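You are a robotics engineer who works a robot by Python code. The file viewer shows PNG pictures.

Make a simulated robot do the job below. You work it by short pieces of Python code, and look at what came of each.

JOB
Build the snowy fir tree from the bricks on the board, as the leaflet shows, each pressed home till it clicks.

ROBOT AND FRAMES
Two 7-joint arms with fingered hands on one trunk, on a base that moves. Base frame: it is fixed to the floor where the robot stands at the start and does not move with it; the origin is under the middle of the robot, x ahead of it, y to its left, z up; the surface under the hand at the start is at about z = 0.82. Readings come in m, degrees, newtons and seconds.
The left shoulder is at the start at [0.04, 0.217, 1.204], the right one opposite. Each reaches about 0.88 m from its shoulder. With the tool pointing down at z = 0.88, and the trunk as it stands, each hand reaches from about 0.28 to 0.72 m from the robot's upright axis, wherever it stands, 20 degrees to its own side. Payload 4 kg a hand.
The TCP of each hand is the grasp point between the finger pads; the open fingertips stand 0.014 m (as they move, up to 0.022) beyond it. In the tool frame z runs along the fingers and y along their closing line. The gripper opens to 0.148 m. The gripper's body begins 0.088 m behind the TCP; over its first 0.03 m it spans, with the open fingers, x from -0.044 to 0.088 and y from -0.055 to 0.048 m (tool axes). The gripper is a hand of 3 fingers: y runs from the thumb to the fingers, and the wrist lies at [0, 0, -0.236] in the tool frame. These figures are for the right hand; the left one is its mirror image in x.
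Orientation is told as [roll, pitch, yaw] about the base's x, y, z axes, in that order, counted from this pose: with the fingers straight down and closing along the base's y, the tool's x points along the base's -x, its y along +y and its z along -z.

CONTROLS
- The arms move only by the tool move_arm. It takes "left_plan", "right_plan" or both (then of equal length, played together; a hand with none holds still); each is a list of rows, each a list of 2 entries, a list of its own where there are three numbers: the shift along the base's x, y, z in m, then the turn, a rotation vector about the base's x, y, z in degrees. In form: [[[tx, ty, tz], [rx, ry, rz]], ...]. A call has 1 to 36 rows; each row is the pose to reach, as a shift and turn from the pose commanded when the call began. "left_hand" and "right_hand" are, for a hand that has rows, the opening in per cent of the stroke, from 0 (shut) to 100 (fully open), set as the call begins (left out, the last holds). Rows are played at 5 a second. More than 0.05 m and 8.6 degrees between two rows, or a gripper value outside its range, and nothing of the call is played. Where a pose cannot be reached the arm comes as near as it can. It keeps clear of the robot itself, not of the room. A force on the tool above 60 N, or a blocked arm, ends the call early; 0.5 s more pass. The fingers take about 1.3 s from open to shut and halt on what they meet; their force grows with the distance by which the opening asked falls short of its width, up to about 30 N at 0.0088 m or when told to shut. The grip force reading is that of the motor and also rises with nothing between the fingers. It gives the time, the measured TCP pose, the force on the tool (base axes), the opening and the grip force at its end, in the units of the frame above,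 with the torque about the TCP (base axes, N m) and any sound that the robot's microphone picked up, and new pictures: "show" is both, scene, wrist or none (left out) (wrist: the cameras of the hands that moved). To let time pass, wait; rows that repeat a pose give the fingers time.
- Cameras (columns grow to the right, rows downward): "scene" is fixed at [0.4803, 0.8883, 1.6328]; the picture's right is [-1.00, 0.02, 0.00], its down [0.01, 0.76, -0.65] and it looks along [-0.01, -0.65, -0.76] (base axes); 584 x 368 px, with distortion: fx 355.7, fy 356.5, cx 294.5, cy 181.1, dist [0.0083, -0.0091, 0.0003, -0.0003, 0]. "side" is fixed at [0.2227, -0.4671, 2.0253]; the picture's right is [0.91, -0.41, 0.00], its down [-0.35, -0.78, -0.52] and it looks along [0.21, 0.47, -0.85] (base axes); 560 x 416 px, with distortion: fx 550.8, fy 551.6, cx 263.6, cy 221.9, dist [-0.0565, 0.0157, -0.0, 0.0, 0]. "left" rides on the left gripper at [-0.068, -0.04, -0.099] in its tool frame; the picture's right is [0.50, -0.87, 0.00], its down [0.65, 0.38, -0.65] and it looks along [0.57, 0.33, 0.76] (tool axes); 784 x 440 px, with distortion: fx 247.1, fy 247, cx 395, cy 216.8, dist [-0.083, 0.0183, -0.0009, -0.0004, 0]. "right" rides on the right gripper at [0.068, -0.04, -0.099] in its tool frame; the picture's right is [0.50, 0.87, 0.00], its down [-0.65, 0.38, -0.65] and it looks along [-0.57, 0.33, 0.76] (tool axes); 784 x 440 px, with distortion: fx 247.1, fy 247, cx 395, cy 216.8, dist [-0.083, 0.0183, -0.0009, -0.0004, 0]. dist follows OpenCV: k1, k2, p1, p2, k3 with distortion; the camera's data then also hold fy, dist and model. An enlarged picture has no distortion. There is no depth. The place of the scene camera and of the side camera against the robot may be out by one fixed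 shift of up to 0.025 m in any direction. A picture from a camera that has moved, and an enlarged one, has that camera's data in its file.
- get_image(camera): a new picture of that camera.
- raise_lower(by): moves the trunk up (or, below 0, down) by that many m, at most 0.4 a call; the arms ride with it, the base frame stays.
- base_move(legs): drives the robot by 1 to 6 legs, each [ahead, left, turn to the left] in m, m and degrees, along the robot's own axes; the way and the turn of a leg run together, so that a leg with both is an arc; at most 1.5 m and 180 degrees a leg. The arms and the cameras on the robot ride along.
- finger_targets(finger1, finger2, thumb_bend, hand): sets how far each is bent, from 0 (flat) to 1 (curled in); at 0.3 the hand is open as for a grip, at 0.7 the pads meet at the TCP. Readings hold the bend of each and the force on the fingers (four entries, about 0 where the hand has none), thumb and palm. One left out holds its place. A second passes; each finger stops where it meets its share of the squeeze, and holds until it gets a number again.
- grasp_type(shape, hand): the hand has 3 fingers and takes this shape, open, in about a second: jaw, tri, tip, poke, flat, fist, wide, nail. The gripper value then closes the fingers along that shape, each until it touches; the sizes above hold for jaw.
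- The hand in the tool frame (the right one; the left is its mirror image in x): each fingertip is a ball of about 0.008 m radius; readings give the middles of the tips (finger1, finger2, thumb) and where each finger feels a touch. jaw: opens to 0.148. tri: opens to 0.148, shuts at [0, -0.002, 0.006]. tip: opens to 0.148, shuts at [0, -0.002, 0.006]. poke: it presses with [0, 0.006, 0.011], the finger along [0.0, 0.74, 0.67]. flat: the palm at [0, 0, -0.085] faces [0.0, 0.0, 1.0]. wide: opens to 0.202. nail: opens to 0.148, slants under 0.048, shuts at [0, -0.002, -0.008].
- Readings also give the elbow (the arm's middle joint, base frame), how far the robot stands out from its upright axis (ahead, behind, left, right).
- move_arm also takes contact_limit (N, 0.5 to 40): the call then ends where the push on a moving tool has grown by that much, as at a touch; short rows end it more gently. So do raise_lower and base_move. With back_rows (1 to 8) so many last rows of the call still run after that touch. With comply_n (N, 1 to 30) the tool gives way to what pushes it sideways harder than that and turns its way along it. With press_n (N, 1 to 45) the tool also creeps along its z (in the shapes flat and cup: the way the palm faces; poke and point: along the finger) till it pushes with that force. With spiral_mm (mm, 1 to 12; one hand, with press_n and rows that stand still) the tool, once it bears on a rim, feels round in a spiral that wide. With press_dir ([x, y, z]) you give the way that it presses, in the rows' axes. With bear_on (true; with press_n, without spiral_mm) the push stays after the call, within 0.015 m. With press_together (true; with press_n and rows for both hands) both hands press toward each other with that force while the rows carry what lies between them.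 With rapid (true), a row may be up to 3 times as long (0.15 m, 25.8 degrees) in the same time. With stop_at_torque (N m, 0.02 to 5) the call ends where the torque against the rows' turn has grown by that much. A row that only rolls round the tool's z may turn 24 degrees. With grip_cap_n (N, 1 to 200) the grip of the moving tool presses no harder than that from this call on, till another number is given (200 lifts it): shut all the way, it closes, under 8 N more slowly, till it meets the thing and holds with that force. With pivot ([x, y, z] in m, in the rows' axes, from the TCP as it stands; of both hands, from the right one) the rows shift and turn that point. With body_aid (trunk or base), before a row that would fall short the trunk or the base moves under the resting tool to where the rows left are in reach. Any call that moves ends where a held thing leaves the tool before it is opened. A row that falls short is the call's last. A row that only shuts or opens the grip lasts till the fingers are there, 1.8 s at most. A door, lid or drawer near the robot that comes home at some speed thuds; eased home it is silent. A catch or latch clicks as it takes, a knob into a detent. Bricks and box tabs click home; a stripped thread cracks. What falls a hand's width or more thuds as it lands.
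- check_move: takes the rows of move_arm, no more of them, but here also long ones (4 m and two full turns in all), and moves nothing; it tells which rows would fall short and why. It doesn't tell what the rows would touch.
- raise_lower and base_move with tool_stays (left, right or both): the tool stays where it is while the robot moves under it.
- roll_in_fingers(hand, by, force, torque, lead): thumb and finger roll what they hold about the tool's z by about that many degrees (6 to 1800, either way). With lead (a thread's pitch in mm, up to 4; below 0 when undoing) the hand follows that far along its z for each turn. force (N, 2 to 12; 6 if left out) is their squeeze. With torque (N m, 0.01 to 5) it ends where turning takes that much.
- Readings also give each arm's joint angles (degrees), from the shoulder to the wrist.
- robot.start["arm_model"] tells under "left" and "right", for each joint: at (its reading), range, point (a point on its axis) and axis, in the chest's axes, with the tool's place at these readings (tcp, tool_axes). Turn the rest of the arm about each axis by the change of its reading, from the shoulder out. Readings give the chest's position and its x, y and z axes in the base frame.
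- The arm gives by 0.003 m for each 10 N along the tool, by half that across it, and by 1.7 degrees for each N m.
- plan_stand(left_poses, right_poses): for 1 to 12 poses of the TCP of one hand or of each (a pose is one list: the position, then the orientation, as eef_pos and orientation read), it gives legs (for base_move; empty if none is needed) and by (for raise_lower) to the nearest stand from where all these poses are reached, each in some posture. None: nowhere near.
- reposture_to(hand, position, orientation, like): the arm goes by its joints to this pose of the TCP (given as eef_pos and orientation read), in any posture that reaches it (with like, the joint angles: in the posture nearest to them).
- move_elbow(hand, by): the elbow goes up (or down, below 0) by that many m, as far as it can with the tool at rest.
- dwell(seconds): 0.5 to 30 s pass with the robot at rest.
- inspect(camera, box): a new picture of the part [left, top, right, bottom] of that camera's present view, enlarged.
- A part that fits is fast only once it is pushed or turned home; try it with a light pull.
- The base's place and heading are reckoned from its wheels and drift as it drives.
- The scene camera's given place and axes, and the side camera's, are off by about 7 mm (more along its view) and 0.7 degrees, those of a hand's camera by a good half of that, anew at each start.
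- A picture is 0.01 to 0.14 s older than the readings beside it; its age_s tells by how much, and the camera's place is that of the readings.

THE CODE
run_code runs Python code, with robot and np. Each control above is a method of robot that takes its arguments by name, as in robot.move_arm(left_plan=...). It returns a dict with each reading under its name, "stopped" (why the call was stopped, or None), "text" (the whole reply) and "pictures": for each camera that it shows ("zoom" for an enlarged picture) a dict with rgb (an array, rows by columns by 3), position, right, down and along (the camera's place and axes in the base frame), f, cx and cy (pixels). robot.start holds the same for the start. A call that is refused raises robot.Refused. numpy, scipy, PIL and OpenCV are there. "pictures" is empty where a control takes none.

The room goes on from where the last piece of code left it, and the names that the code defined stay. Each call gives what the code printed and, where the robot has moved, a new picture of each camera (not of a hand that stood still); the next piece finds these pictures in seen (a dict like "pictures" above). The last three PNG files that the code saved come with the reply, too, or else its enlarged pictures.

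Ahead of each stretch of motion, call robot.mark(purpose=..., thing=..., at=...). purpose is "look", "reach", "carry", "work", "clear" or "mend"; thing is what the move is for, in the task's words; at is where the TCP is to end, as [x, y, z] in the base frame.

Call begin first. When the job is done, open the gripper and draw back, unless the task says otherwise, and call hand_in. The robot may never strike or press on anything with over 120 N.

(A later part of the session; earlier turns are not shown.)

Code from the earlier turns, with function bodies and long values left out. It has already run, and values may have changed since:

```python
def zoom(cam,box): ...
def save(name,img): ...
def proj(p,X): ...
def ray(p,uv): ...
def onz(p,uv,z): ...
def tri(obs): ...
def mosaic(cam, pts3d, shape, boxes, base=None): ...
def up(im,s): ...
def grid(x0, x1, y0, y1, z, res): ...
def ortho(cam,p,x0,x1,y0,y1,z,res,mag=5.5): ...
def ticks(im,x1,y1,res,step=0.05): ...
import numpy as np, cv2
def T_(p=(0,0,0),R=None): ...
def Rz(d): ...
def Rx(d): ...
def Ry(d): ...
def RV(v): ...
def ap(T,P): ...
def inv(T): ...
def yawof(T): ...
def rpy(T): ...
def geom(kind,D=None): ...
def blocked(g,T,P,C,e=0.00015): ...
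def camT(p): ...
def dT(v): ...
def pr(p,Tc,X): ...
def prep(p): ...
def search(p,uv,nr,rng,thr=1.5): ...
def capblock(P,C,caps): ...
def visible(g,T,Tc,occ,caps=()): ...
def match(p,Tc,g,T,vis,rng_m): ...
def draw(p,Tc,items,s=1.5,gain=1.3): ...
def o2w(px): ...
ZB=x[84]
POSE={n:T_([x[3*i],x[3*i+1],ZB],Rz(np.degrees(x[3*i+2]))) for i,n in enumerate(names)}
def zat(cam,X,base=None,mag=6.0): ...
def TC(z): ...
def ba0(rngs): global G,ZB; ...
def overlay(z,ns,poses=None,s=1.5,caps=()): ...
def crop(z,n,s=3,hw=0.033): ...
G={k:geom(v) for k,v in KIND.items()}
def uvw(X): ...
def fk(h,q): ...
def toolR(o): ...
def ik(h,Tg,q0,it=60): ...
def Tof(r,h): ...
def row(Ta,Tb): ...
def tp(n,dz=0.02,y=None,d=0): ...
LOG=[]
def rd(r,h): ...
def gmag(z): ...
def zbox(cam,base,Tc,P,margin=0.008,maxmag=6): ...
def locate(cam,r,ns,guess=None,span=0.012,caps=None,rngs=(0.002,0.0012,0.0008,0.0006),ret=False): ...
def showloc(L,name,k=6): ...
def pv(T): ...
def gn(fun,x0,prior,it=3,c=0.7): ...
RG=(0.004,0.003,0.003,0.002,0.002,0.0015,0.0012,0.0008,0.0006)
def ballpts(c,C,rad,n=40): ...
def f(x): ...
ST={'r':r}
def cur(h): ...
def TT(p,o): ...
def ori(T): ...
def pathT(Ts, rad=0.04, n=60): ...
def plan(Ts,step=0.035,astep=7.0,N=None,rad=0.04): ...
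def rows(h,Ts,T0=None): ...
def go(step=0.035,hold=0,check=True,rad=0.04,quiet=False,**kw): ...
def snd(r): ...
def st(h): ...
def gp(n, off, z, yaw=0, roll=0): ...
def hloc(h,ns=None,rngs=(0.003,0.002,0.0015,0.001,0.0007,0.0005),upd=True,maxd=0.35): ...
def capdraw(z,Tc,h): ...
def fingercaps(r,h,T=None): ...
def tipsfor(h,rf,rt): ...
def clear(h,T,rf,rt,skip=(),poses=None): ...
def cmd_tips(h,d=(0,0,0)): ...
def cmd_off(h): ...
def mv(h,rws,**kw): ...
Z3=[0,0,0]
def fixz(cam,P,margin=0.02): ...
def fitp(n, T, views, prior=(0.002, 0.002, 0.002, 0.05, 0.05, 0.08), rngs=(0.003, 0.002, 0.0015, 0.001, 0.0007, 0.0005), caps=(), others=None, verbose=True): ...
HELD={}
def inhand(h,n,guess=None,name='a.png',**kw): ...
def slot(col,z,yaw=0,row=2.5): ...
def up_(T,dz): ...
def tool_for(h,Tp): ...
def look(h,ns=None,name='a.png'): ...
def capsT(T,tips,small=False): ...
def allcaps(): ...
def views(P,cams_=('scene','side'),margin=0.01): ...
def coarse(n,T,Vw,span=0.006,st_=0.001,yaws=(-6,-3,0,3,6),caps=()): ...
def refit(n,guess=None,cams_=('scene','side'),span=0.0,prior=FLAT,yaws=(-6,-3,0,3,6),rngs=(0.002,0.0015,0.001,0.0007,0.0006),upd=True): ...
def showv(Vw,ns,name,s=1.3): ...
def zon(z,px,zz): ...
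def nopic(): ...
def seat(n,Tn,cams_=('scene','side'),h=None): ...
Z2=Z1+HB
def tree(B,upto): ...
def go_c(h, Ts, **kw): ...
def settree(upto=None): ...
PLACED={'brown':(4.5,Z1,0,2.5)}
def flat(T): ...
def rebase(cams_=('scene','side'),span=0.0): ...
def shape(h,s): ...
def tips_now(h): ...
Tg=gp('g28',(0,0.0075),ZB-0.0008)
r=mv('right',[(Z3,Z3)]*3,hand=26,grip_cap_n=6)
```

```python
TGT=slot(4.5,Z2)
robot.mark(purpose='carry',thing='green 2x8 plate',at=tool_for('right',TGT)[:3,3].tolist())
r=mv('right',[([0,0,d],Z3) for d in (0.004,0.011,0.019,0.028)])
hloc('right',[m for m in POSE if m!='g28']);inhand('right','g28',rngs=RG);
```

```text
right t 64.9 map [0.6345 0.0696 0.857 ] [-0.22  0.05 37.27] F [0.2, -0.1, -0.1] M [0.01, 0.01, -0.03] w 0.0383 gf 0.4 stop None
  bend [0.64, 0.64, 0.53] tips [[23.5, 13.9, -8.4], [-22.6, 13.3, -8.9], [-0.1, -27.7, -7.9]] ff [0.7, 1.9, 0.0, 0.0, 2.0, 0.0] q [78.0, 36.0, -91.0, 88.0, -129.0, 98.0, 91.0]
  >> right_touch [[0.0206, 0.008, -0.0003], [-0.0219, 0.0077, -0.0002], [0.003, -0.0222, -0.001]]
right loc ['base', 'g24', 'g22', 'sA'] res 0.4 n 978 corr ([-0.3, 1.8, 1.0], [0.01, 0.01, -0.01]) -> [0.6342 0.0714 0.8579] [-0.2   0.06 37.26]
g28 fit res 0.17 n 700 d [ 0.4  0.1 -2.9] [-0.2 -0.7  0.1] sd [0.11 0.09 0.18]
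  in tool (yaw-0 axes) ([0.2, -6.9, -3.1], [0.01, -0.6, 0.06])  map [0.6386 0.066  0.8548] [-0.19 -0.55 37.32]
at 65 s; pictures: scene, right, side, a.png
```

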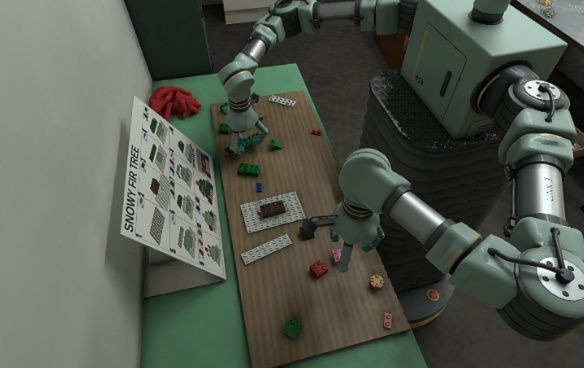

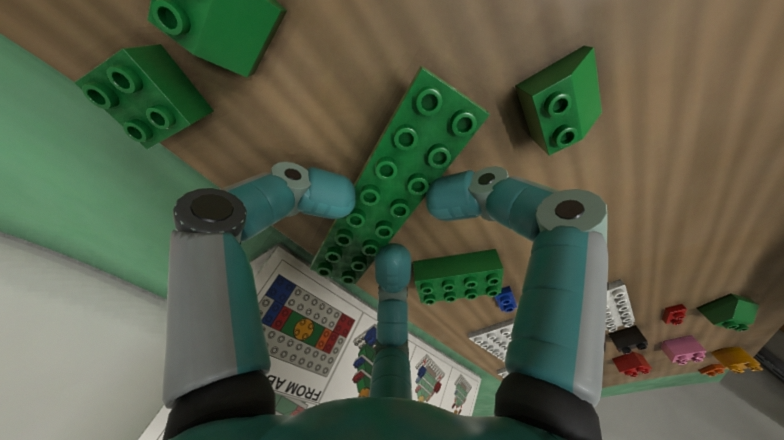

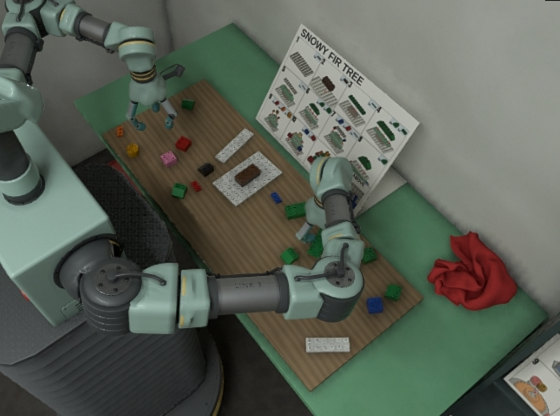

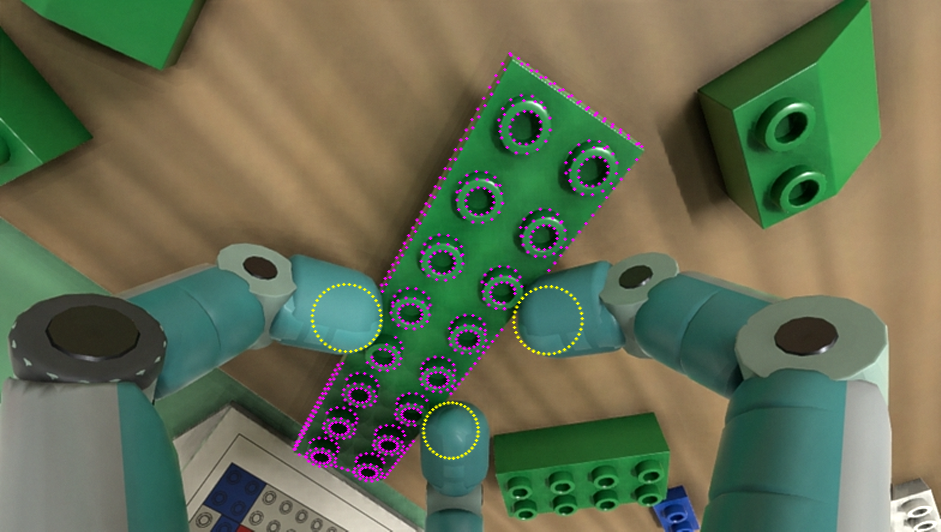

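```python
Th=tool_for('right',up_(TGT,0.010))
r=go(right=[up_(cur('right'),0.026),up_(Th,0.018),Th],rad=0.025,step=0.035)
L,e=look('right')
```

```text
right t 67.6 map [0.5431 0.3223 0.8703] [ 0.58  0.65 17.06] F [-0.2, -0.2, -0.1] M [-0.01, 0.01, -0.01] w 0.0383 gf 0.8 stop None
  bend [0.64, 0.64, 0.53] tips [[23.5, 13.9, -8.4], [-22.6, 13.3, -8.9], [0.3, -26.6, -8.1]] ff [1.8, 2.1, 0.0, 0.0, 1.7, 0.1] q [77.0, 2.0, -88.0, 74.0, -136.0, 106.0, 126.0]
  err ([2.6, 2.9, -0.8], [0.55, 0.22, 0.19])
  >> right_touch [[0.023, 0.0085, -0.001], [-0.0223, 0.0089, -0.0012], [0.0018, -0.0234, -0.0012]]
right loc ['base', 'w28', 'black', 'rL', 'b12', 'r22', 'pink', 'brown'] res 0.59 n 1995 corr ([-0.4, -2.3, -1.1], [-0.01, -0.01, -0.01]) -> [0.5428 0.32   0.8691] [ 0.57  0.64 17.05]
g28 fit res 0.21 n 682 d [0.1 0.4 0. ] [-0.2 -0.1 -0.5] sd [0.12 0.09 0.2 ]
  in tool (yaw-0 axes) ([0.3, -6.6, -3.1], [-0.16, -0.67, -0.49])  map [0.545  0.3138 0.8659] [ 0.41 -0.02 16.55]
  vs target ([2.5, 0.3, 8.0], [0.41, -0.03, -0.38])
at 68 s; pictures: scene, right, side, a.png
```

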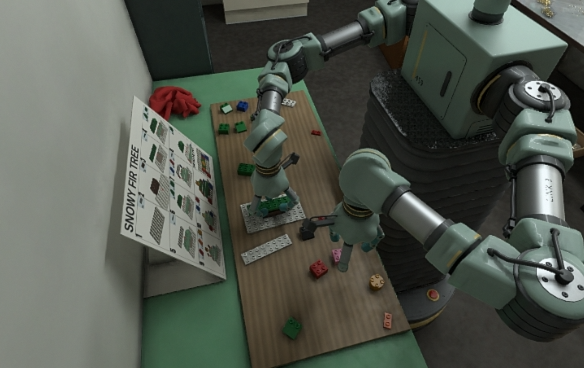

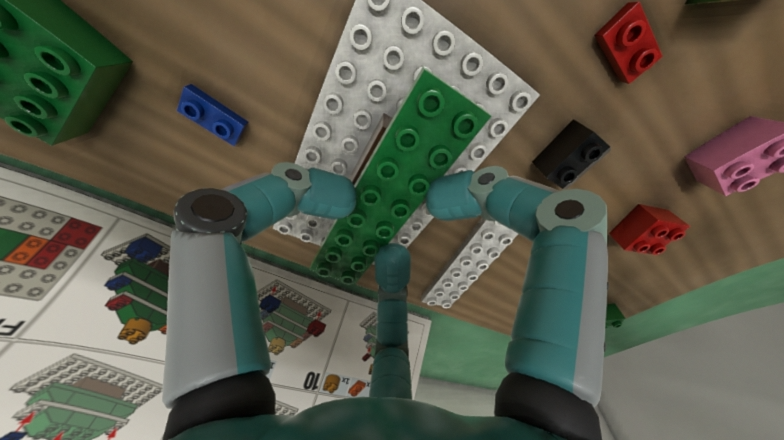

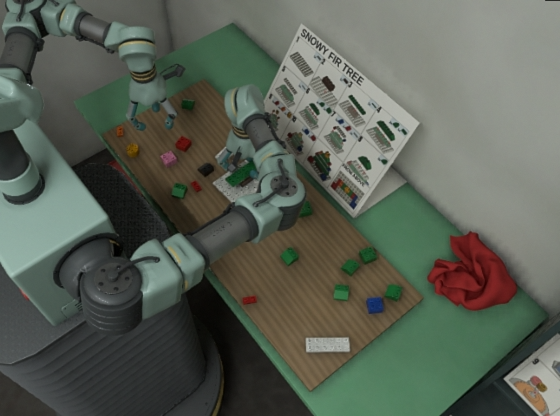

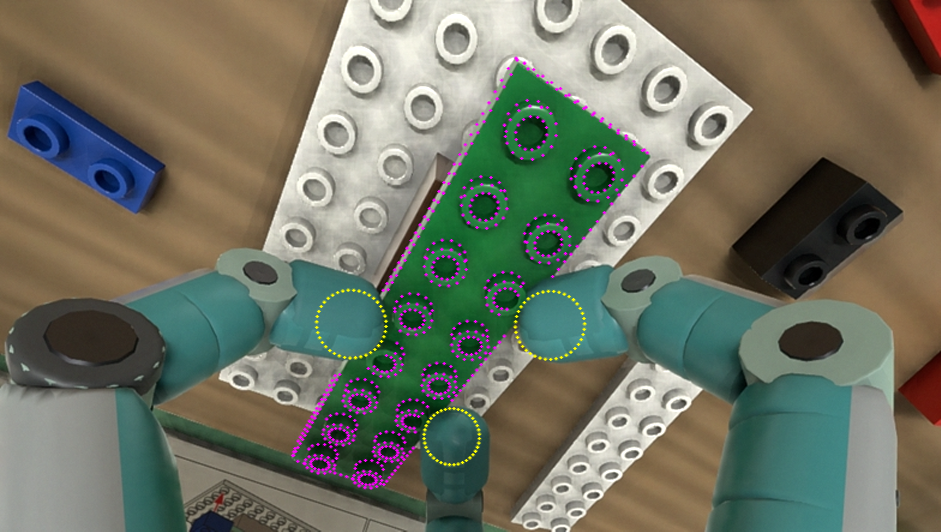

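```python
def treeNs(): return ['base']+list(PLACED)
def align(h,dz=0.0055,tol=0.0006,tries=2,name=None):
    for i in range(tries):
        r=go(**{h:[tool_for(h,up_(TGT,dz))]},step=0.004,quiet=True)
        L,e=look(h,treeNs(),name=name)
        if np.hypot(e[0,3],e[1,3])<tol: break
    return e
L,e=look('right',treeNs(),name=None)
e=align('right',0.006);nopic()
```

```text
right loc ['base', 'brown'] res 0.28 n 608 corr ([-0.0, 0.2, 0.1], [0.03, -0.02, -0.05]) -> [0.5428 0.3202 0.8693] [ 0.59  0.62 17.  ]
g28 fit res 0.23 n 678 d [-0.  0.  0.] [-0.  0.  0.] sd [0.12 0.09 0.2 ]
  in tool (yaw-0 axes) ([0.3, -6.6, -3.1], [-0.16, -0.66, -0.49])  map [0.545  0.314  0.8661] [ 0.43 -0.04 16.5 ]
  vs target ([2.5, 0.5, 8.1], [0.43, -0.04, -0.42])
  >> right_touch [[0.0226, 0.0086, -0.0005], [-0.0222, 0.009, -0.0013], [0.0019, -0.0231, -0.0007]]
right loc ['base'] res 0.73 n 465 corr ([0.2, 1.7, 2.1], [0.01, 0.01, 0.1]) -> [0.5379 0.3177 0.8692] [1.00e-02 9.20e-01 1.76e+01]
g28 fit res 0.23 n 674 d [-0.  0. -0.] [-0.  0.  0.] sd [0.12 0.1  0.2 ]
  in tool (yaw-0 axes) ([0.3, -6.6, -3.1], [-0.17, -0.63, -0.48])  map [0.5402 0.3115 0.8661] [-0.16  0.29 17.13]
  vs target ([-2.8, -0.5, 8.2], [-0.16, 0.29, 0.2])
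  >> right_touch [[0.0228, 0.0085, -0.0011], [-0.0224, 0.0091, -0.0011], [0.0018, -0.0231, -0.0011]]
right loc ['base', 'brown'] res 0.26 n 587 corr ([0.9, -0.3, -1.6], [0.03, 0.01, -0.18]) -> [0.5423 0.3201 0.8661] [-0.16  0.42 17.52]
g28 fit res 0.23 n 678 d [ 0. -0.  0.] [ 0. -0. -0.] sd [0.12 0.1  0.2 ]
  in tool (yaw-0 axes) ([0.3, -6.6, -3.1], [-0.16, -0.64, -0.48])  map [0.5446 0.3139 0.863 ] [-0.32 -0.22 17.05]
  vs target ([2.1, 0.5, 5.0], [-0.32, -0.22, 0.13])
at 69 s; pictures: scene, right, side, n.png
```

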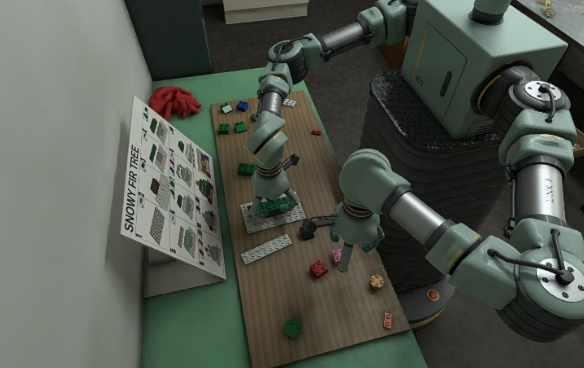

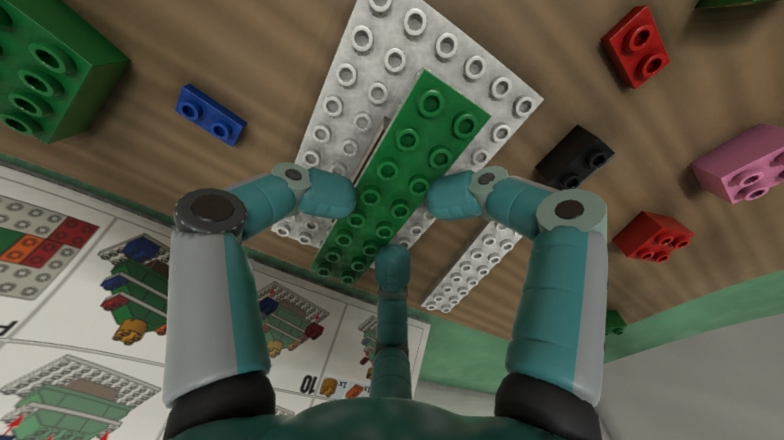

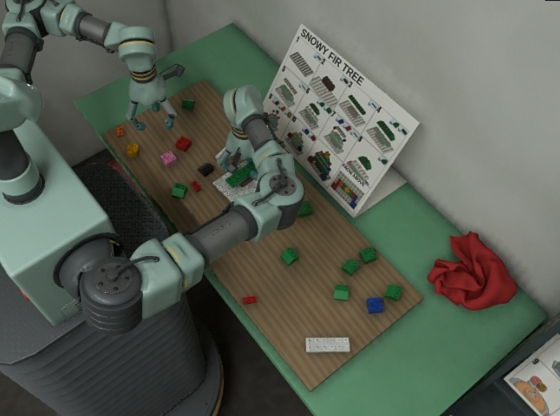

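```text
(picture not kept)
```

```python
print(cmd_off('right').mean(0))
def dwell(s=0.5):
    r=robot.dwell(seconds=s);ST['r']=r;LOG.append(r);return r
r=dwell(1.0);st('right');L,e=look('right',treeNs(),name=None);print(cmd_off('right').mean(0))
for q in LOG[-5:]: print(q['time'],q['chest position'],q['chest axes'][2],q['right_eef_pos'],q['right_joint angles'])
nopic()
```

```text
[ 0.26666667 -0.33333333  1.33333333]
right t 70.1 map [0.5422 0.3203 0.8662] [-0.16  0.42 17.52] F [-1.0, -0.1, -0.1] M [0.0, 0.0, 0.04] w 0.0383 gf 0.5 stop None
  bend [0.64, 0.64, 0.53] tips [[23.5, 13.9, -8.4], [-22.6, 13.3, -8.9], [0.3, -26.6, -8.1]] ff [1.8, 2.1, 0.0, 0.0, 1.7, 0.0] q [77.0, 2.0, -89.0, 74.0, -136.0, 106.0, 126.0]
right loc ['base', 'brown'] res 0.25 n 590 corr ([0.1, 0.0, -0.2], [0.03, -0.01, -0.03]) -> [0.5423 0.3204 0.866 ] [-0.13  0.4  17.5 ]
g28 fit res 0.22 n 676 d [ 0.  0. -0.] [ 0. -0. -0.] sd [0.12 0.1  0.2 ]
  in tool (yaw-0 axes) ([0.3, -6.6, -3.1], [-0.16, -0.64, -0.48])  map [0.5446 0.3142 0.8629] [-0.29 -0.24 17.02]
  vs target ([2.2, 0.7, 4.9], [-0.29, -0.24, 0.1])
[ 0.36666667 -0.53333333  1.23333333]
64.9 [0.0608, 0.1393, 1.2062] [0.0042, 0.0016, 1.0] [0.6311, 0.0703, 0.8575] [78.3, 36.3, -91.4, 88.4, -129.3, 97.6, 90.7]
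67.6 [0.0611, 0.142, 1.2065] [0.0041, 0.0025, 1.0] [0.5416, 0.3218, 0.8699] [77.0, 2.5, -88.1, 74.2, -135.8, 105.7, 126.1]
68.6 [0.0609, 0.1423, 1.2065] [0.004, 0.0028, 1.0] [0.5366, 0.3177, 0.8678] [77.0, 2.4, -88.5, 74.6, -135.8, 106.0, 126.0]
69.1 [0.061, 0.1424, 1.2065] [0.004, 0.0028, 1.0] [0.5401, 0.3204, 0.8662] [77.0, 2.1, -88.7, 73.9, -136.0, 105.7, 125.7]
70.1 [0.0609, 0.1423, 1.2065] [0.004, 0.0028, 1.0] [0.54, 0.3206, 0.8663] [77.0, 2.1, -88.7, 73.9, -136.1, 105.7, 125.8]
at 70 s; pictures: scene, side, n.png
```

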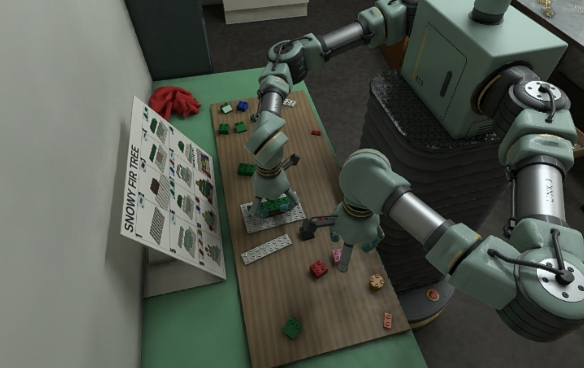

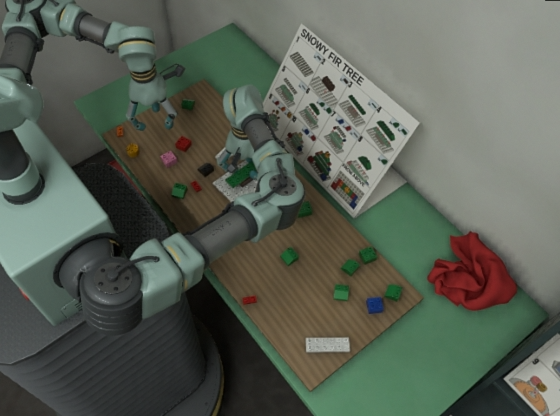

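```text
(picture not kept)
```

```python
def nudge(h,Tg,gain=1.0,n=3,hold=1,**kw):
    a,b=rows(h,[Tg])[0];a=np.array(a)*gain;b=np.array(b)*gain
    s=0.5-0.5*np.cos(np.pi*np.arange(1,n+1)/n);s=list(s)+[1]*hold
    T0=cur(h);r=robot.move_arm(**{h+'_plan':[[list(map(float,a*k)),list(map(float,b*k))] for k in s]},**kw);ST['r']=r;LOG.append(r)
    print('nudge',(a*1e3).round(1),b.round(2),'F',r[h+'_force'],'ff',r[h+'_finger forces'],r['stopped'],r.get('heard'));return r
r=nudge('right',tool_for('right',up_(TGT,0.0055)),0.75)
L,e=look('right',treeNs(),name=None);nopic()
```

```text
nudge [-1.4 -1.   0.4] [ 0.16  0.24 -0.07] F [-0.5, 0.4, 0.2] ff [1.8, 2.3, 0.0, 0.0, 1.7, 0.1] None None
right loc ['base', 'brown'] res 0.26 n 592 corr ([-0.2, -0.4, -1.2], [0.0, -0.01, 0.11]) -> [0.541  0.3198 0.8668] [ 0.37  0.19 17.01]
g28 fit res 0.22 n 677 d [-0.  0. -0.] [0. 0. 0.] sd [0.12 0.1  0.2 ]
  in tool (yaw-0 axes) ([0.3, -6.6, -3.1], [-0.13, -0.64, -0.47])  map [0.5432 0.3136 0.8636] [ 0.24 -0.44 16.53]
  vs target ([0.7, 0.6, 5.7], [0.23, -0.45, -0.39])
at 71 s; pictures: scene, side, n.png
```

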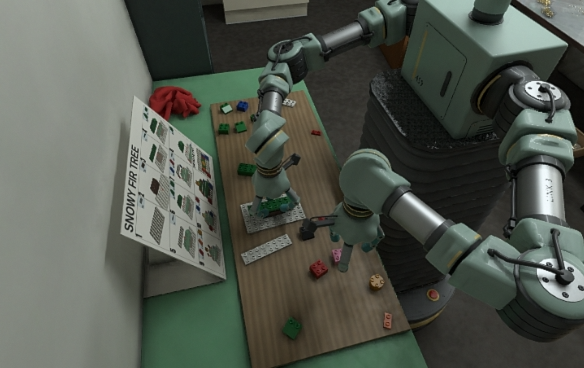

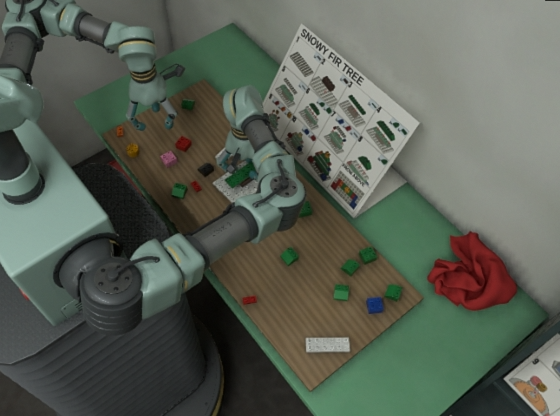

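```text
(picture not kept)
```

```python
robot.mark(purpose='work',thing='green 2x8 plate',at=tool_for('right',TGT)[:3,3].tolist())
r=nudge('right',tool_for('right',up_(TGT,0.0005)),1.0,n=4)
L,e=look('right',treeNs());st('right')
```

```text
nudge [-0.5 -0.8 -5.2] [-0.35  0.36  0.39] F [1.4, -0.9, 4.0] ff [4.2, 4.5, 0.1, 0.1, 4.8, 0.0] None None
right loc ['base'] res 0.21 n 566 corr ([-2.2, 1.3, 1.5], [-0.02, 0.01, -0.02]) -> [0.5405 0.3189 0.864 ] [-0.04  0.81 17.49]
g28 fit res 0.2 n 679 d [0.  0.1 0.4] [ 0.1 -0.3 -0.1] sd [0.12 0.09 0.2 ]
  in tool (yaw-0 axes) ([0.4, -6.4, -2.7], [-0.02, -0.93, -0.55])  map [0.5428 0.3128 0.8613] [-0.07 -0.12 16.94]
  vs target ([0.1, -0.0, 3.3], [-0.07, -0.12, 0.02])
right t 72.4 map [0.5405 0.3189 0.864 ] [-0.04  0.81 17.49] F [1.4, -0.9, 4.0] M [0.0, -0.04, 0.01] w 0.0391 gf 1.7 stop None
  bend [0.64, 0.65, 0.53] tips [[23.5, 13.9, -8.4], [-22.6, 13.3, -8.9], [0.3, -26.6, -8.1]] ff [4.2, 4.5, 0.1, 0.1, 4.8, 0.0] q [77.0, 2.0, -89.0, 74.0, -136.0, 106.0, 126.0]
at 72 s; pictures: scene, side, a.png
```

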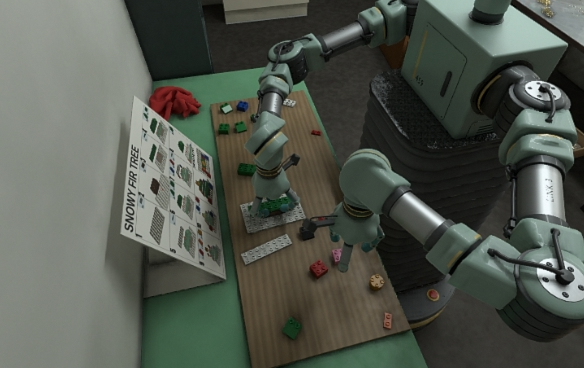

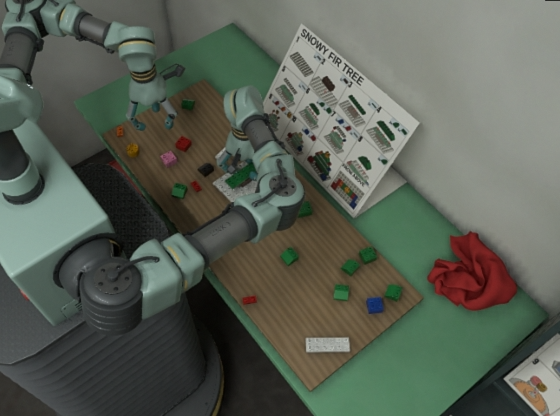

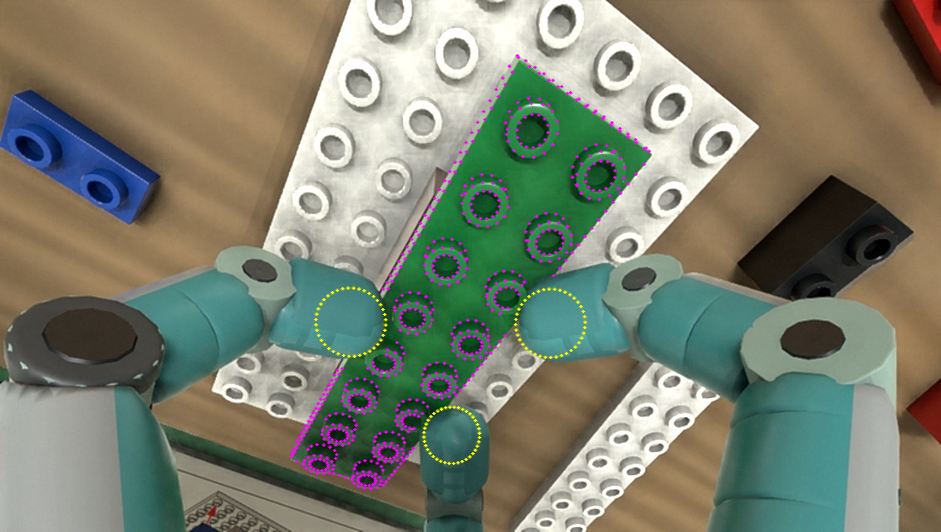

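```python
r=mv('right',[([0,0,-d],Z3) for d in (0.0015,0.003,0.0045,0.006)])
L,e=look('right',treeNs());
```

```text
right t 73.7 map [0.5388 0.3191 0.8634] [-0.04  0.71 17.59] F [0.5, -1.6, 15.1] M [-0.09, 0.01, -0.04] w 0.0402 gf 5.2 stop None
  bend [0.64, 0.65, 0.53] tips [[23.9, 13.1, -9.0], [-22.5, 14.2, -10.6], [0.3, -27.3, -9.2]] ff [10.9, 10.0, 0.0, 0.1, 11.6, 0.1] q [77.0, 2.0, -89.0, 73.0, -136.0, 106.0, 125.0]
  >> right_touch [[0.0224, 0.0088, -0.002], [-0.0216, 0.008, -0.003], [0.0002, -0.0218, -0.0028]]
right loc ['base', 'brown'] res 0.23 n 587 corr ([1.7, -0.4, -0.8], [0.0, 0.01, -0.09]) -> [0.5405 0.3188 0.8626] [-0.04  0.71 17.5 ]
g28 fit res 0.19 n 684 d [-0.   0.2  1. ] [-0.3  0.   0. ] sd [0.12 0.09 0.2 ]
  in tool (yaw-0 axes) ([0.4, -6.3, -1.7], [-0.34, -0.87, -0.55])  map [0.5427 0.3129 0.8609] [-0.38 -0.16 16.96]
  vs target ([0.1, 0.0, 2.9], [-0.38, -0.16, 0.03])
at 74 s; pictures: scene, side, a.png
```

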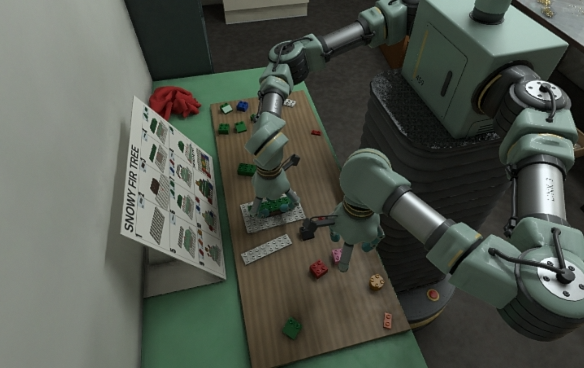

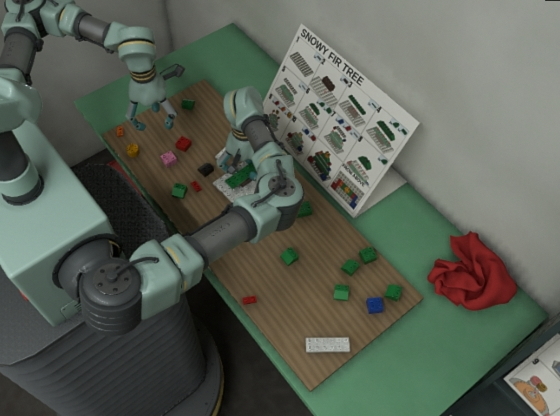

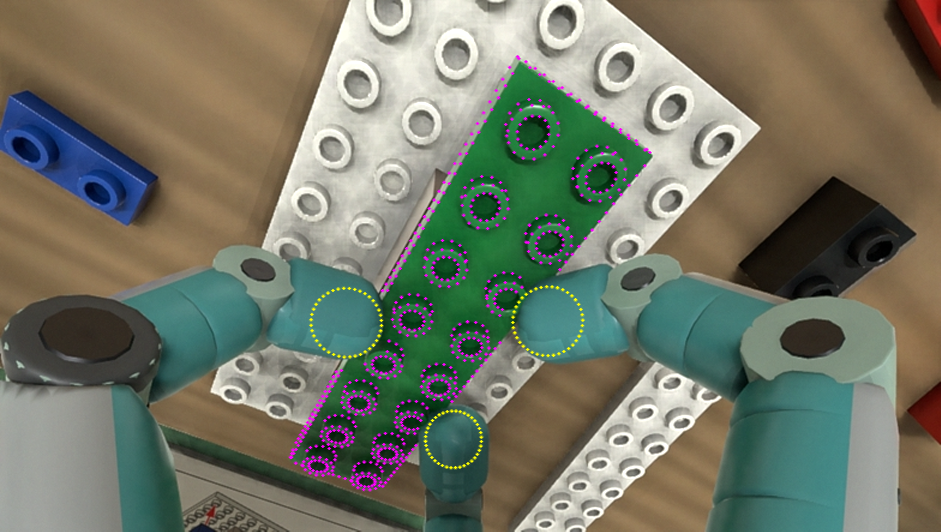

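```python
r=mv('right',[([0,0,-d],Z3) for d in (0.0015,0.003,0.0045,0.006,0.0075)])
L,e=look('right',treeNs());
```

```text
right t 75.1 map [0.5407 0.3195 0.8585] [-0.14  0.72 17.3 ] F [-1.6, -4.0, 22.7] M [-0.09, -0.04, 0.0] w 0.0406 gf 5.2 stop None
  bend [0.65, 0.66, 0.52] tips [[23.3, 13.9, -10.3], [-22.6, 14.1, -9.7], [0.3, -27.3, -9.2]] ff [13.6, 12.8, 0.0, 0.1, 15.1, 0.0] q [76.0, 2.0, -89.0, 73.0, -136.0, 105.0, 125.0]
  >> right_touch [[0.0212, 0.01, -0.0026], [-0.0205, 0.0078, -0.0026], [0.0003, -0.0221, -0.0022]]
  >> heard click
right loc ['base', 'brown'] res 0.22 n 578 corr ([-0.1, -0.6, 0.6], [-0.01, -0.02, 0.1]) -> [0.5407 0.3189 0.8591] [-0.16  0.7  17.4 ]
g28 fit res 0.21 n 688 d [-0.1 -0.1  0.5] [-0.1  0.1  0. ] sd [0.12 0.1  0.19]
  in tool (yaw-0 axes) ([0.3, -6.4, -1.2], [-0.43, -0.79, -0.5])  map [0.5428 0.3129 0.858 ] [-0.59 -0.09 16.9 ]
  vs target ([0.1, 0.0, 0.0], [-0.59, -0.09, -0.02])
at 75 s; pictures: scene, right, side, a.png
```

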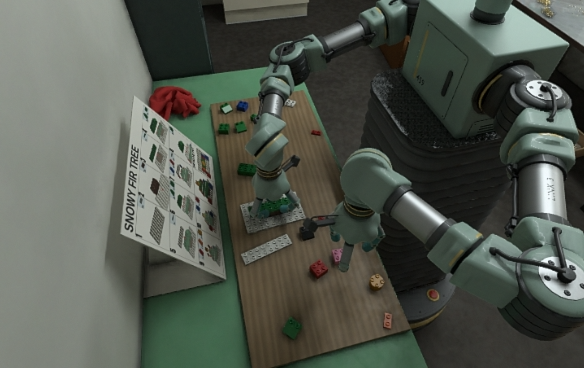

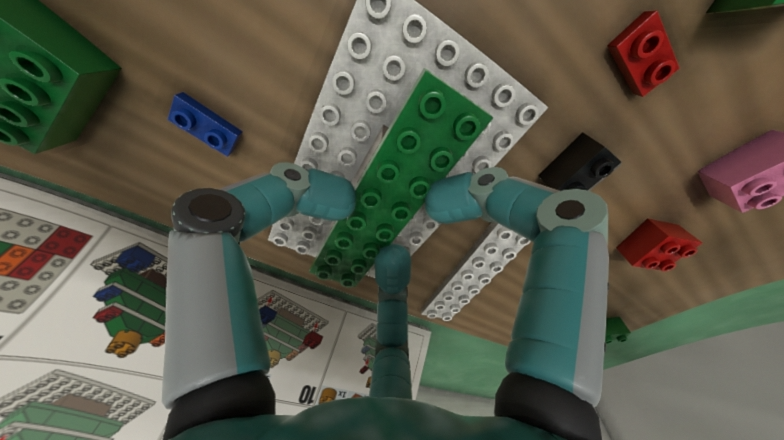

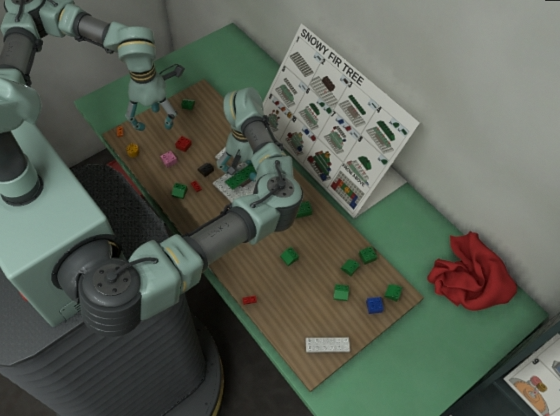

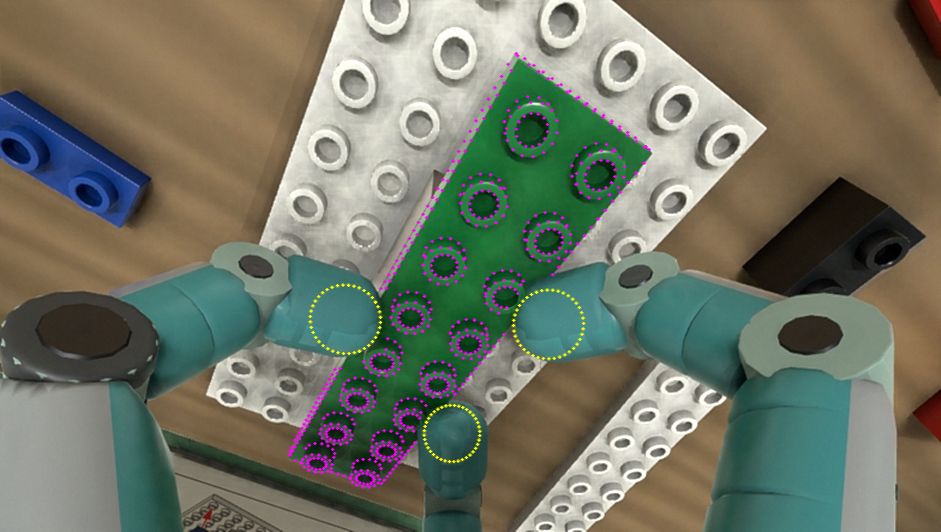

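```python
def release(h,Ts,hand=40,other=None,step=0.035,rad=0.03,unload=2,**kw):
    # unload the press while the fingers open, then follow Ts
    o=cmd_off(h).mean(0)/1000;T0=cur(h);Tc0=T_(o)@T0
    n=HELD.pop(h,None)
    pl=[T0]*unload+plan([T0]+list(Ts),step,rad=rad);P={h+'_plan':rows(h,pl,Tc0)}
    if other:
        h2,Ts2=other;N=max(len(pl),len(plan([cur(h2)]+Ts2,step,rad=rad)))
        P={h+'_plan':rows(h,[T0]*unload+plan([T0]+list(Ts),step,N=N-unload,rad=rad),Tc0),h2+'_plan':rows(h2,plan([cur(h2)]+Ts2,step,N=N,rad=rad))}
    c=robot.check_move(**P)
    if not c['text'].startswith('every row'): raise RuntimeError(c['text'])
    r=robot.move_arm(**P,**{h+'_hand':hand},**kw);ST['r']=r;LOG.append(r);st(h);snd(r)
    if other: st(other[0])
    return r
PLACED['g28']=(4.5,Z2,0,2.5);settree()
Tg=gp('g24',(0,0.007),ZB+0.036)
robot.mark(purpose='reach',thing='green 2x4 brick',at=gp('g24',(0,0.007),ZB+0.009)[:3,3].tolist())
r=release('right',[up_(cur('right'),0.035),up_(Tg,0.02),Tg],hand=38)
rebase();hloc('right');print(pv(inv(Tg)@cur('right')),tips_now('right'))
Vw=seat('g28',slot(4.5,Z2));settree()
# leaflet plane
zs=[zoom('scene',[100,80,250,300]),zoom('side',[245,15,430,230])]
for z,c in zip(zs,('scene','side')): z['cam']=c
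save('a.png',np.hstack([up(zs[0]['rgb'],1.125*1.5)[:620],up(zs[1]['rgb'],1.5)[:620]]));print([z['rgb'].shape for z in zs])
```

```text
right t 77.9 map [0.621  0.1696 0.8682] [-0.06  0.32 -9.7 ] F [0.9, 0.4, -0.8] M [0.02, -0.02, -0.02] w 0.057 gf 0.1 stop None
  bend [0.57, 0.57, 0.44] tips [[31.5, 17.6, -3.6], [-31.4, 18.5, -2.8], [0.1, -36.3, -3.1]] ff [0.0, 0.0, 0.1, 0.0, 0.1, 0.0] q [75.0, 23.0, -84.0, 82.0, -137.0, 106.0, 139.0]
base fit res 0.19 n 2171 d [-0.3  1.4  0. ] [ 0.  -0.   0.4] sd [0.05 0.05 0.  ]
    [0.542  0.3141 0.8324] [ 0.   -0.   17.33]
right loc ['g24', 'g22', 'b12', 'brown'] res 0.37 n 806 corr ([-0.7, -0.1, -0.9], [0.06, -0.02, 0.07]) -> [0.6203 0.1695 0.8673] [-0.    0.31 -9.63]
([-1.6, -0.9, 1.1], [0.0, 0.31, -0.2]) [[ 33.3  18.6  -3.3]
 [-28.7  18.8  -3.4]
 [  2.2 -35.2  -2.9]]
g28 fit res 0.21 n 1561 d [0.  0.1 0.1] [-0.5  0.   0.1] sd [0.06 0.07 0.08]
    [0.542  0.3142 0.858 ] [-4.800e-01  1.000e-02  1.739e+01]
  seat g28 ([0.0, 0.1, 0.1], [-0.48, 0.01, 0.06])
[(372, 584, 3), (414, 560, 3)]
at 78 s; pictures: scene, right, side, a.png
```

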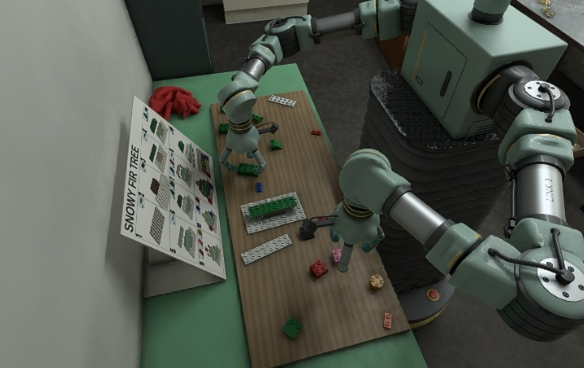

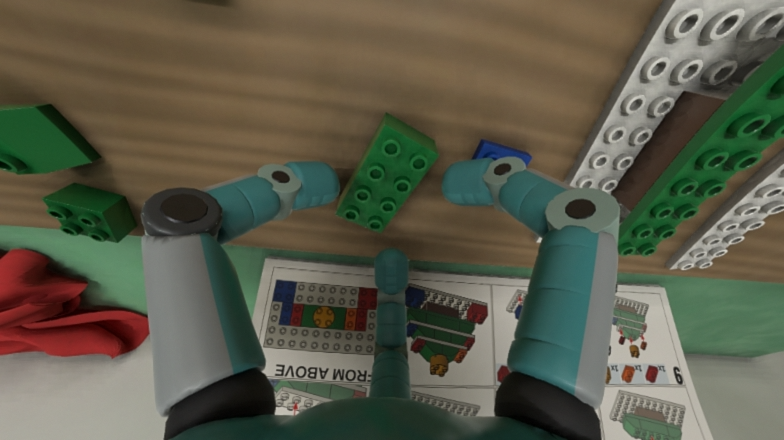

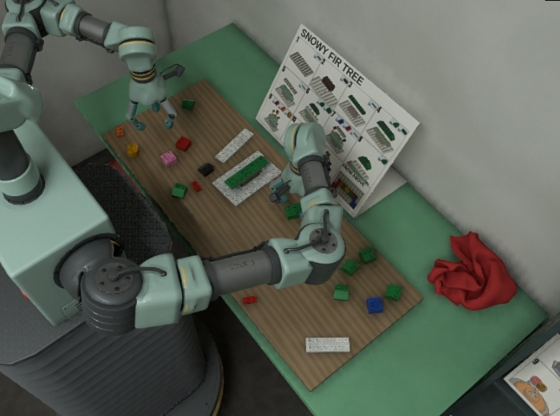

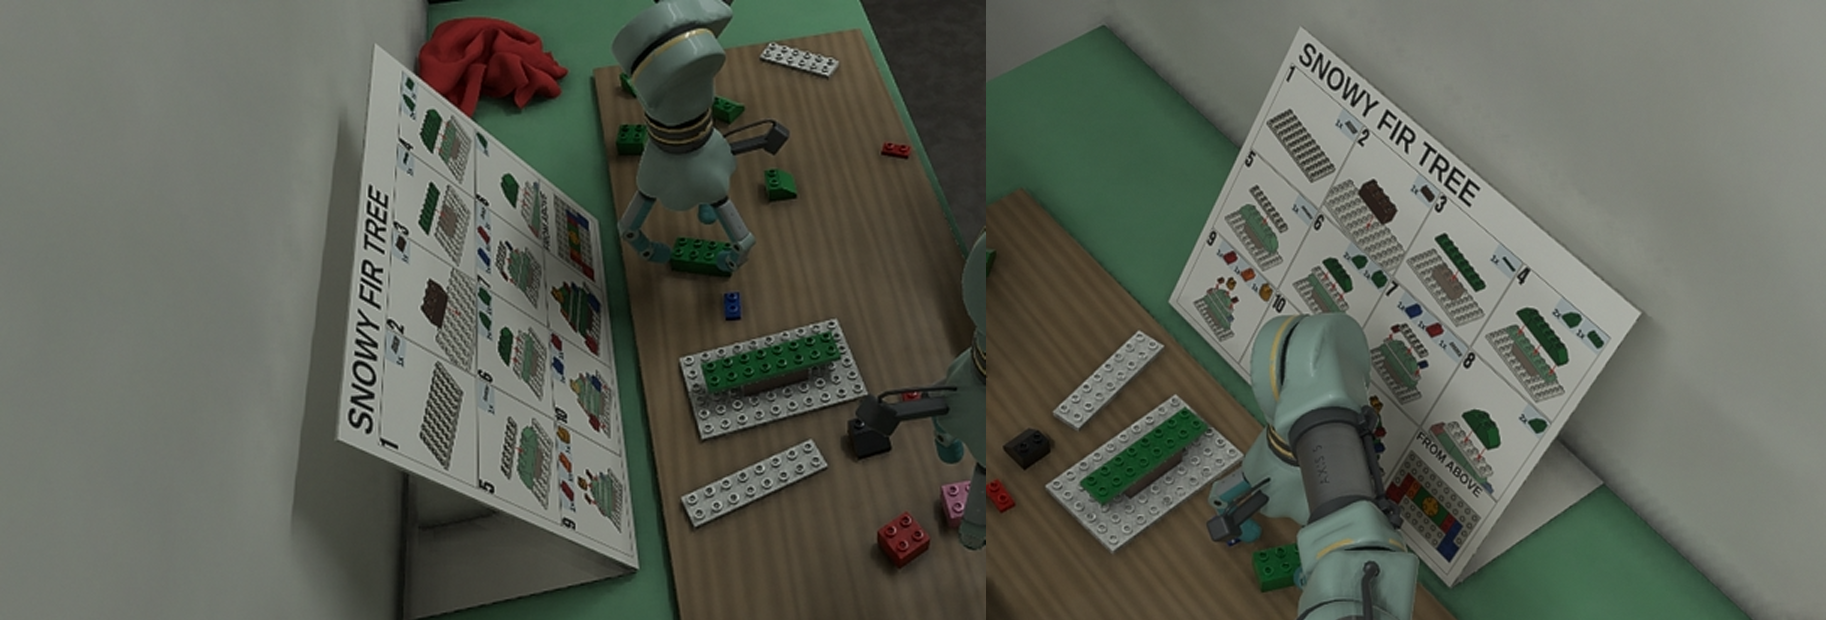

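```python
def zray(z,px):
    Tc=TC(z);d=Tc[:3,:3]@np.array([(px[0]-z['cx'])/z['f'],(px[1]-z['cy'])/z['f'],1]);return Tc[:3,3],d/np.linalg.norm(d)
def tri2(o):
    A=np.zeros((3,3));b=np.zeros(3)
    for z,px in o:
        c,d=zray(z,px);M=np.eye(3)-np.outer(d,d);A+=M;b+=M@c
    return np.linalg.solve(A,b)
LF=[tri2([(zs[0],np.array(a)/1.6875),(zs[1],(np.array(b)-[986,0])/1.5)]) for a,b in (((337,438),(1301,27)),((375,44),(1640,313)),((637,569),(1169,300)))]
print(uvw(np.array(LF)))
LN=np.cross(LF[1]-LF[0],LF[2]-LF[0]);LN/=np.linalg.norm(LN);LN*=-np.sign(LN[0])
def capsN(T,tips):
    caps=[];sx=np.sign(tips[0][0]-tips[1][0])
    for t,d in zip(tips,([sx*0.866,0.5,0],[-sx*0.866,0.5,0],[0,-1,0])):
        t=np.array(t,float);d=np.array(d);rad=t@d;lat=t-d*rad;lat[2]=0
        k1=t+[0,0,-0.002]+d*0.023-0.15*lat
        k2=d*np.interp(rad,[0.008,0.032,0.05],[0.054,0.068,0.072])+[0,0,-0.037]+0.55*lat;b=d*0.036+[0,0,-0.09]
        caps+=[(t,k1),(k1,k2),(k2,b)]
    return [(ap(T,a),ap(T,b),q) for (a,b),q in zip(caps,[0.0105,0.012,0.013]*3)]+[(ap(T,[0,0,-0.135]),ap(T,[0,0,-0.26]),0.05)]
def fingercaps(r,h,T=None):
    T=cur(h) if T is None else T;t=r[h+'_fingertips']
    return capsN(T,t) if np.mean([q[2] for q in t])<-0.002 else capsT(T,t)
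def clearN(h,T,rad,skip=(),poses=None,lim=0.012):
    poses=poses or POSE;out=[];sx=-1 if h=='left' else 1
    zt=np.interp(rad,[0.032,0.036,0.048],[-0.0083,-0.003,0.006])
    tips=[[sx*0.866*rad,0.5*rad,zt],[-sx*0.866*rad,0.5*rad,zt],[0,-rad,zt]]
    caps=[(a,b,q-0.002) for a,b,q in capsN(T,tips)]
    caps.append((ap(T,[sx*0.075,-0.043,-0.108]),ap(T,[sx*0.04,-0.02,-0.125]),0.02))
    caps+=[(ap(T,[0.035*np.cos(a),0.035*np.sin(a),-0.103]),ap(T,[0,0,-0.103]),0.018) for a in np.arange(6)*np.pi/3+np.pi/6]
    for n in poses:
        if n in skip: continue
        g=G[n];best=(1,None)
        for i,(A,B,q) in enumerate(caps):
            p=ap(inv(poses[n]),A+(B-A)*np.linspace(0,1,8)[:,None])
            d=np.linalg.norm(np.maximum(np.abs(p-[0,0,g['h']/2])-[g['a'],g['b'],g['h']/2],0),axis=1).min()-q
            for s_ in g['studs']:
                d=min(d,(np.hypot(np.maximum(np.hypot(p[:,0]-s_[0],p[:,1]-s_[1])-0.0048,0),np.maximum(np.abs(p[:,2]-g['h']-0.0021)-0.0021,0))).min()-q)
            if d<best[0]: best=(d,i)
        if best[0]<lim: out.append((n,round(float(best[0]*1000),1),best[1]))
    lf=[(P-LF[0])@LN-q for A,B,q in caps for P in (A,B) if 0<(P-LF[1])@(LF[0]-LF[1])/np.linalg.norm(LF[0]-LF[1])+0.02<0.45]
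    if lf and min(lf)<0.03: out.append(('leaflet',round(float(min(lf))*1000,1)))
    return out
Tg=gp('g24',(0,0.007),ZB+0.0085);print(clearN('right',Tg,0.036))
r=go(right=[Tg],step=0.012);hloc('right');print(pv(inv(Tg)@cur('right')))
r=mv('right',[(Z3,Z3)]*4,hand=25,grip_cap_n=6)
hloc('right',[m for m in POSE if m!='g24']);inhand('right','g24',rngs=RG);
```

```text
[[ 0.899  0.334  1.085]
 [ 0.893 -0.084  1.085]
 [ 0.75   0.338  0.827]]
[('g24', 0.8, 0), ('b12', -0.8, 1)]
right t 79.2 map [0.6174 0.1711 0.8399] [-0.   -0.09 -9.63] F [0.7, -0.1, 0.6] M [0.0, 0.03, -0.02] w 0.057 gf 0.1 stop None
  bend [0.57, 0.57, 0.44] tips [[31.5, 17.6, -3.6], [-31.4, 18.5, -2.8], [0.1, -36.3, -3.1]] ff [0.1, 0.0, 0.0, 0.1, 0.1, 0.0] q [73.0, 22.0, -85.0, 81.0, -138.0, 104.0, 140.0]
  err ([-1.4, 0.4, -1.0], [-0.02, -0.09, 0.2])
right loc ['g24', 'g22', 'brown'] res 0.42 n 690 corr ([0.7, 0.6, 1.3], [-0.08, -0.06, 0.05]) -> [0.6181 0.1717 0.8411] [-0.07 -0.15 -9.58]
([0.8, 0.9, -0.3], [0.07, -0.15, -0.25])
right t 81.1 map [0.6193 0.1724 0.8441] [-0.07 -0.25 -9.58] F [0.5, -0.2, 3.9] M [-0.05, -0.03, 0.0] w 0.0358 gf 2.3 stop None
  bend [0.68, 0.68, 0.51] tips [[18.0, 12.8, -10.5], [-17.1, 13.0, -9.2], [0.2, -28.9, -8.2]] ff [1.5, 1.7, 0.0, 0.0, 3.1, 0.0] q [73.0, 22.0, -84.0, 81.0, -138.0, 104.0, 140.0]
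  >> right_touch [[0.0161, 0.0074, -0.0029], [-0.0167, 0.0062, -0.0024], [0.0, -0.0237, -0.0006]]
right loc ['g22', 'brown'] res 0.57 n 280 corr ([-1.3, -0.9, -0.5], [0.05, 0.03, 0.02]) -> [0.618  0.1715 0.8436] [-0.03 -0.21 -9.56]
g24 fit res 0.23 n 377 d [ 0.1 -0.5 -0.2] [-0.1 -0.   0.1] sd [0.18 0.11 0.21]
  in tool (yaw-0 axes) ([0.9, -8.2, -11.5], [-0.08, 0.2, -0.13])  map [0.6176 0.1633 0.8321] [-0.11 -0.02 -9.69]
at 81 s; pictures: scene, right, side, a.png
```

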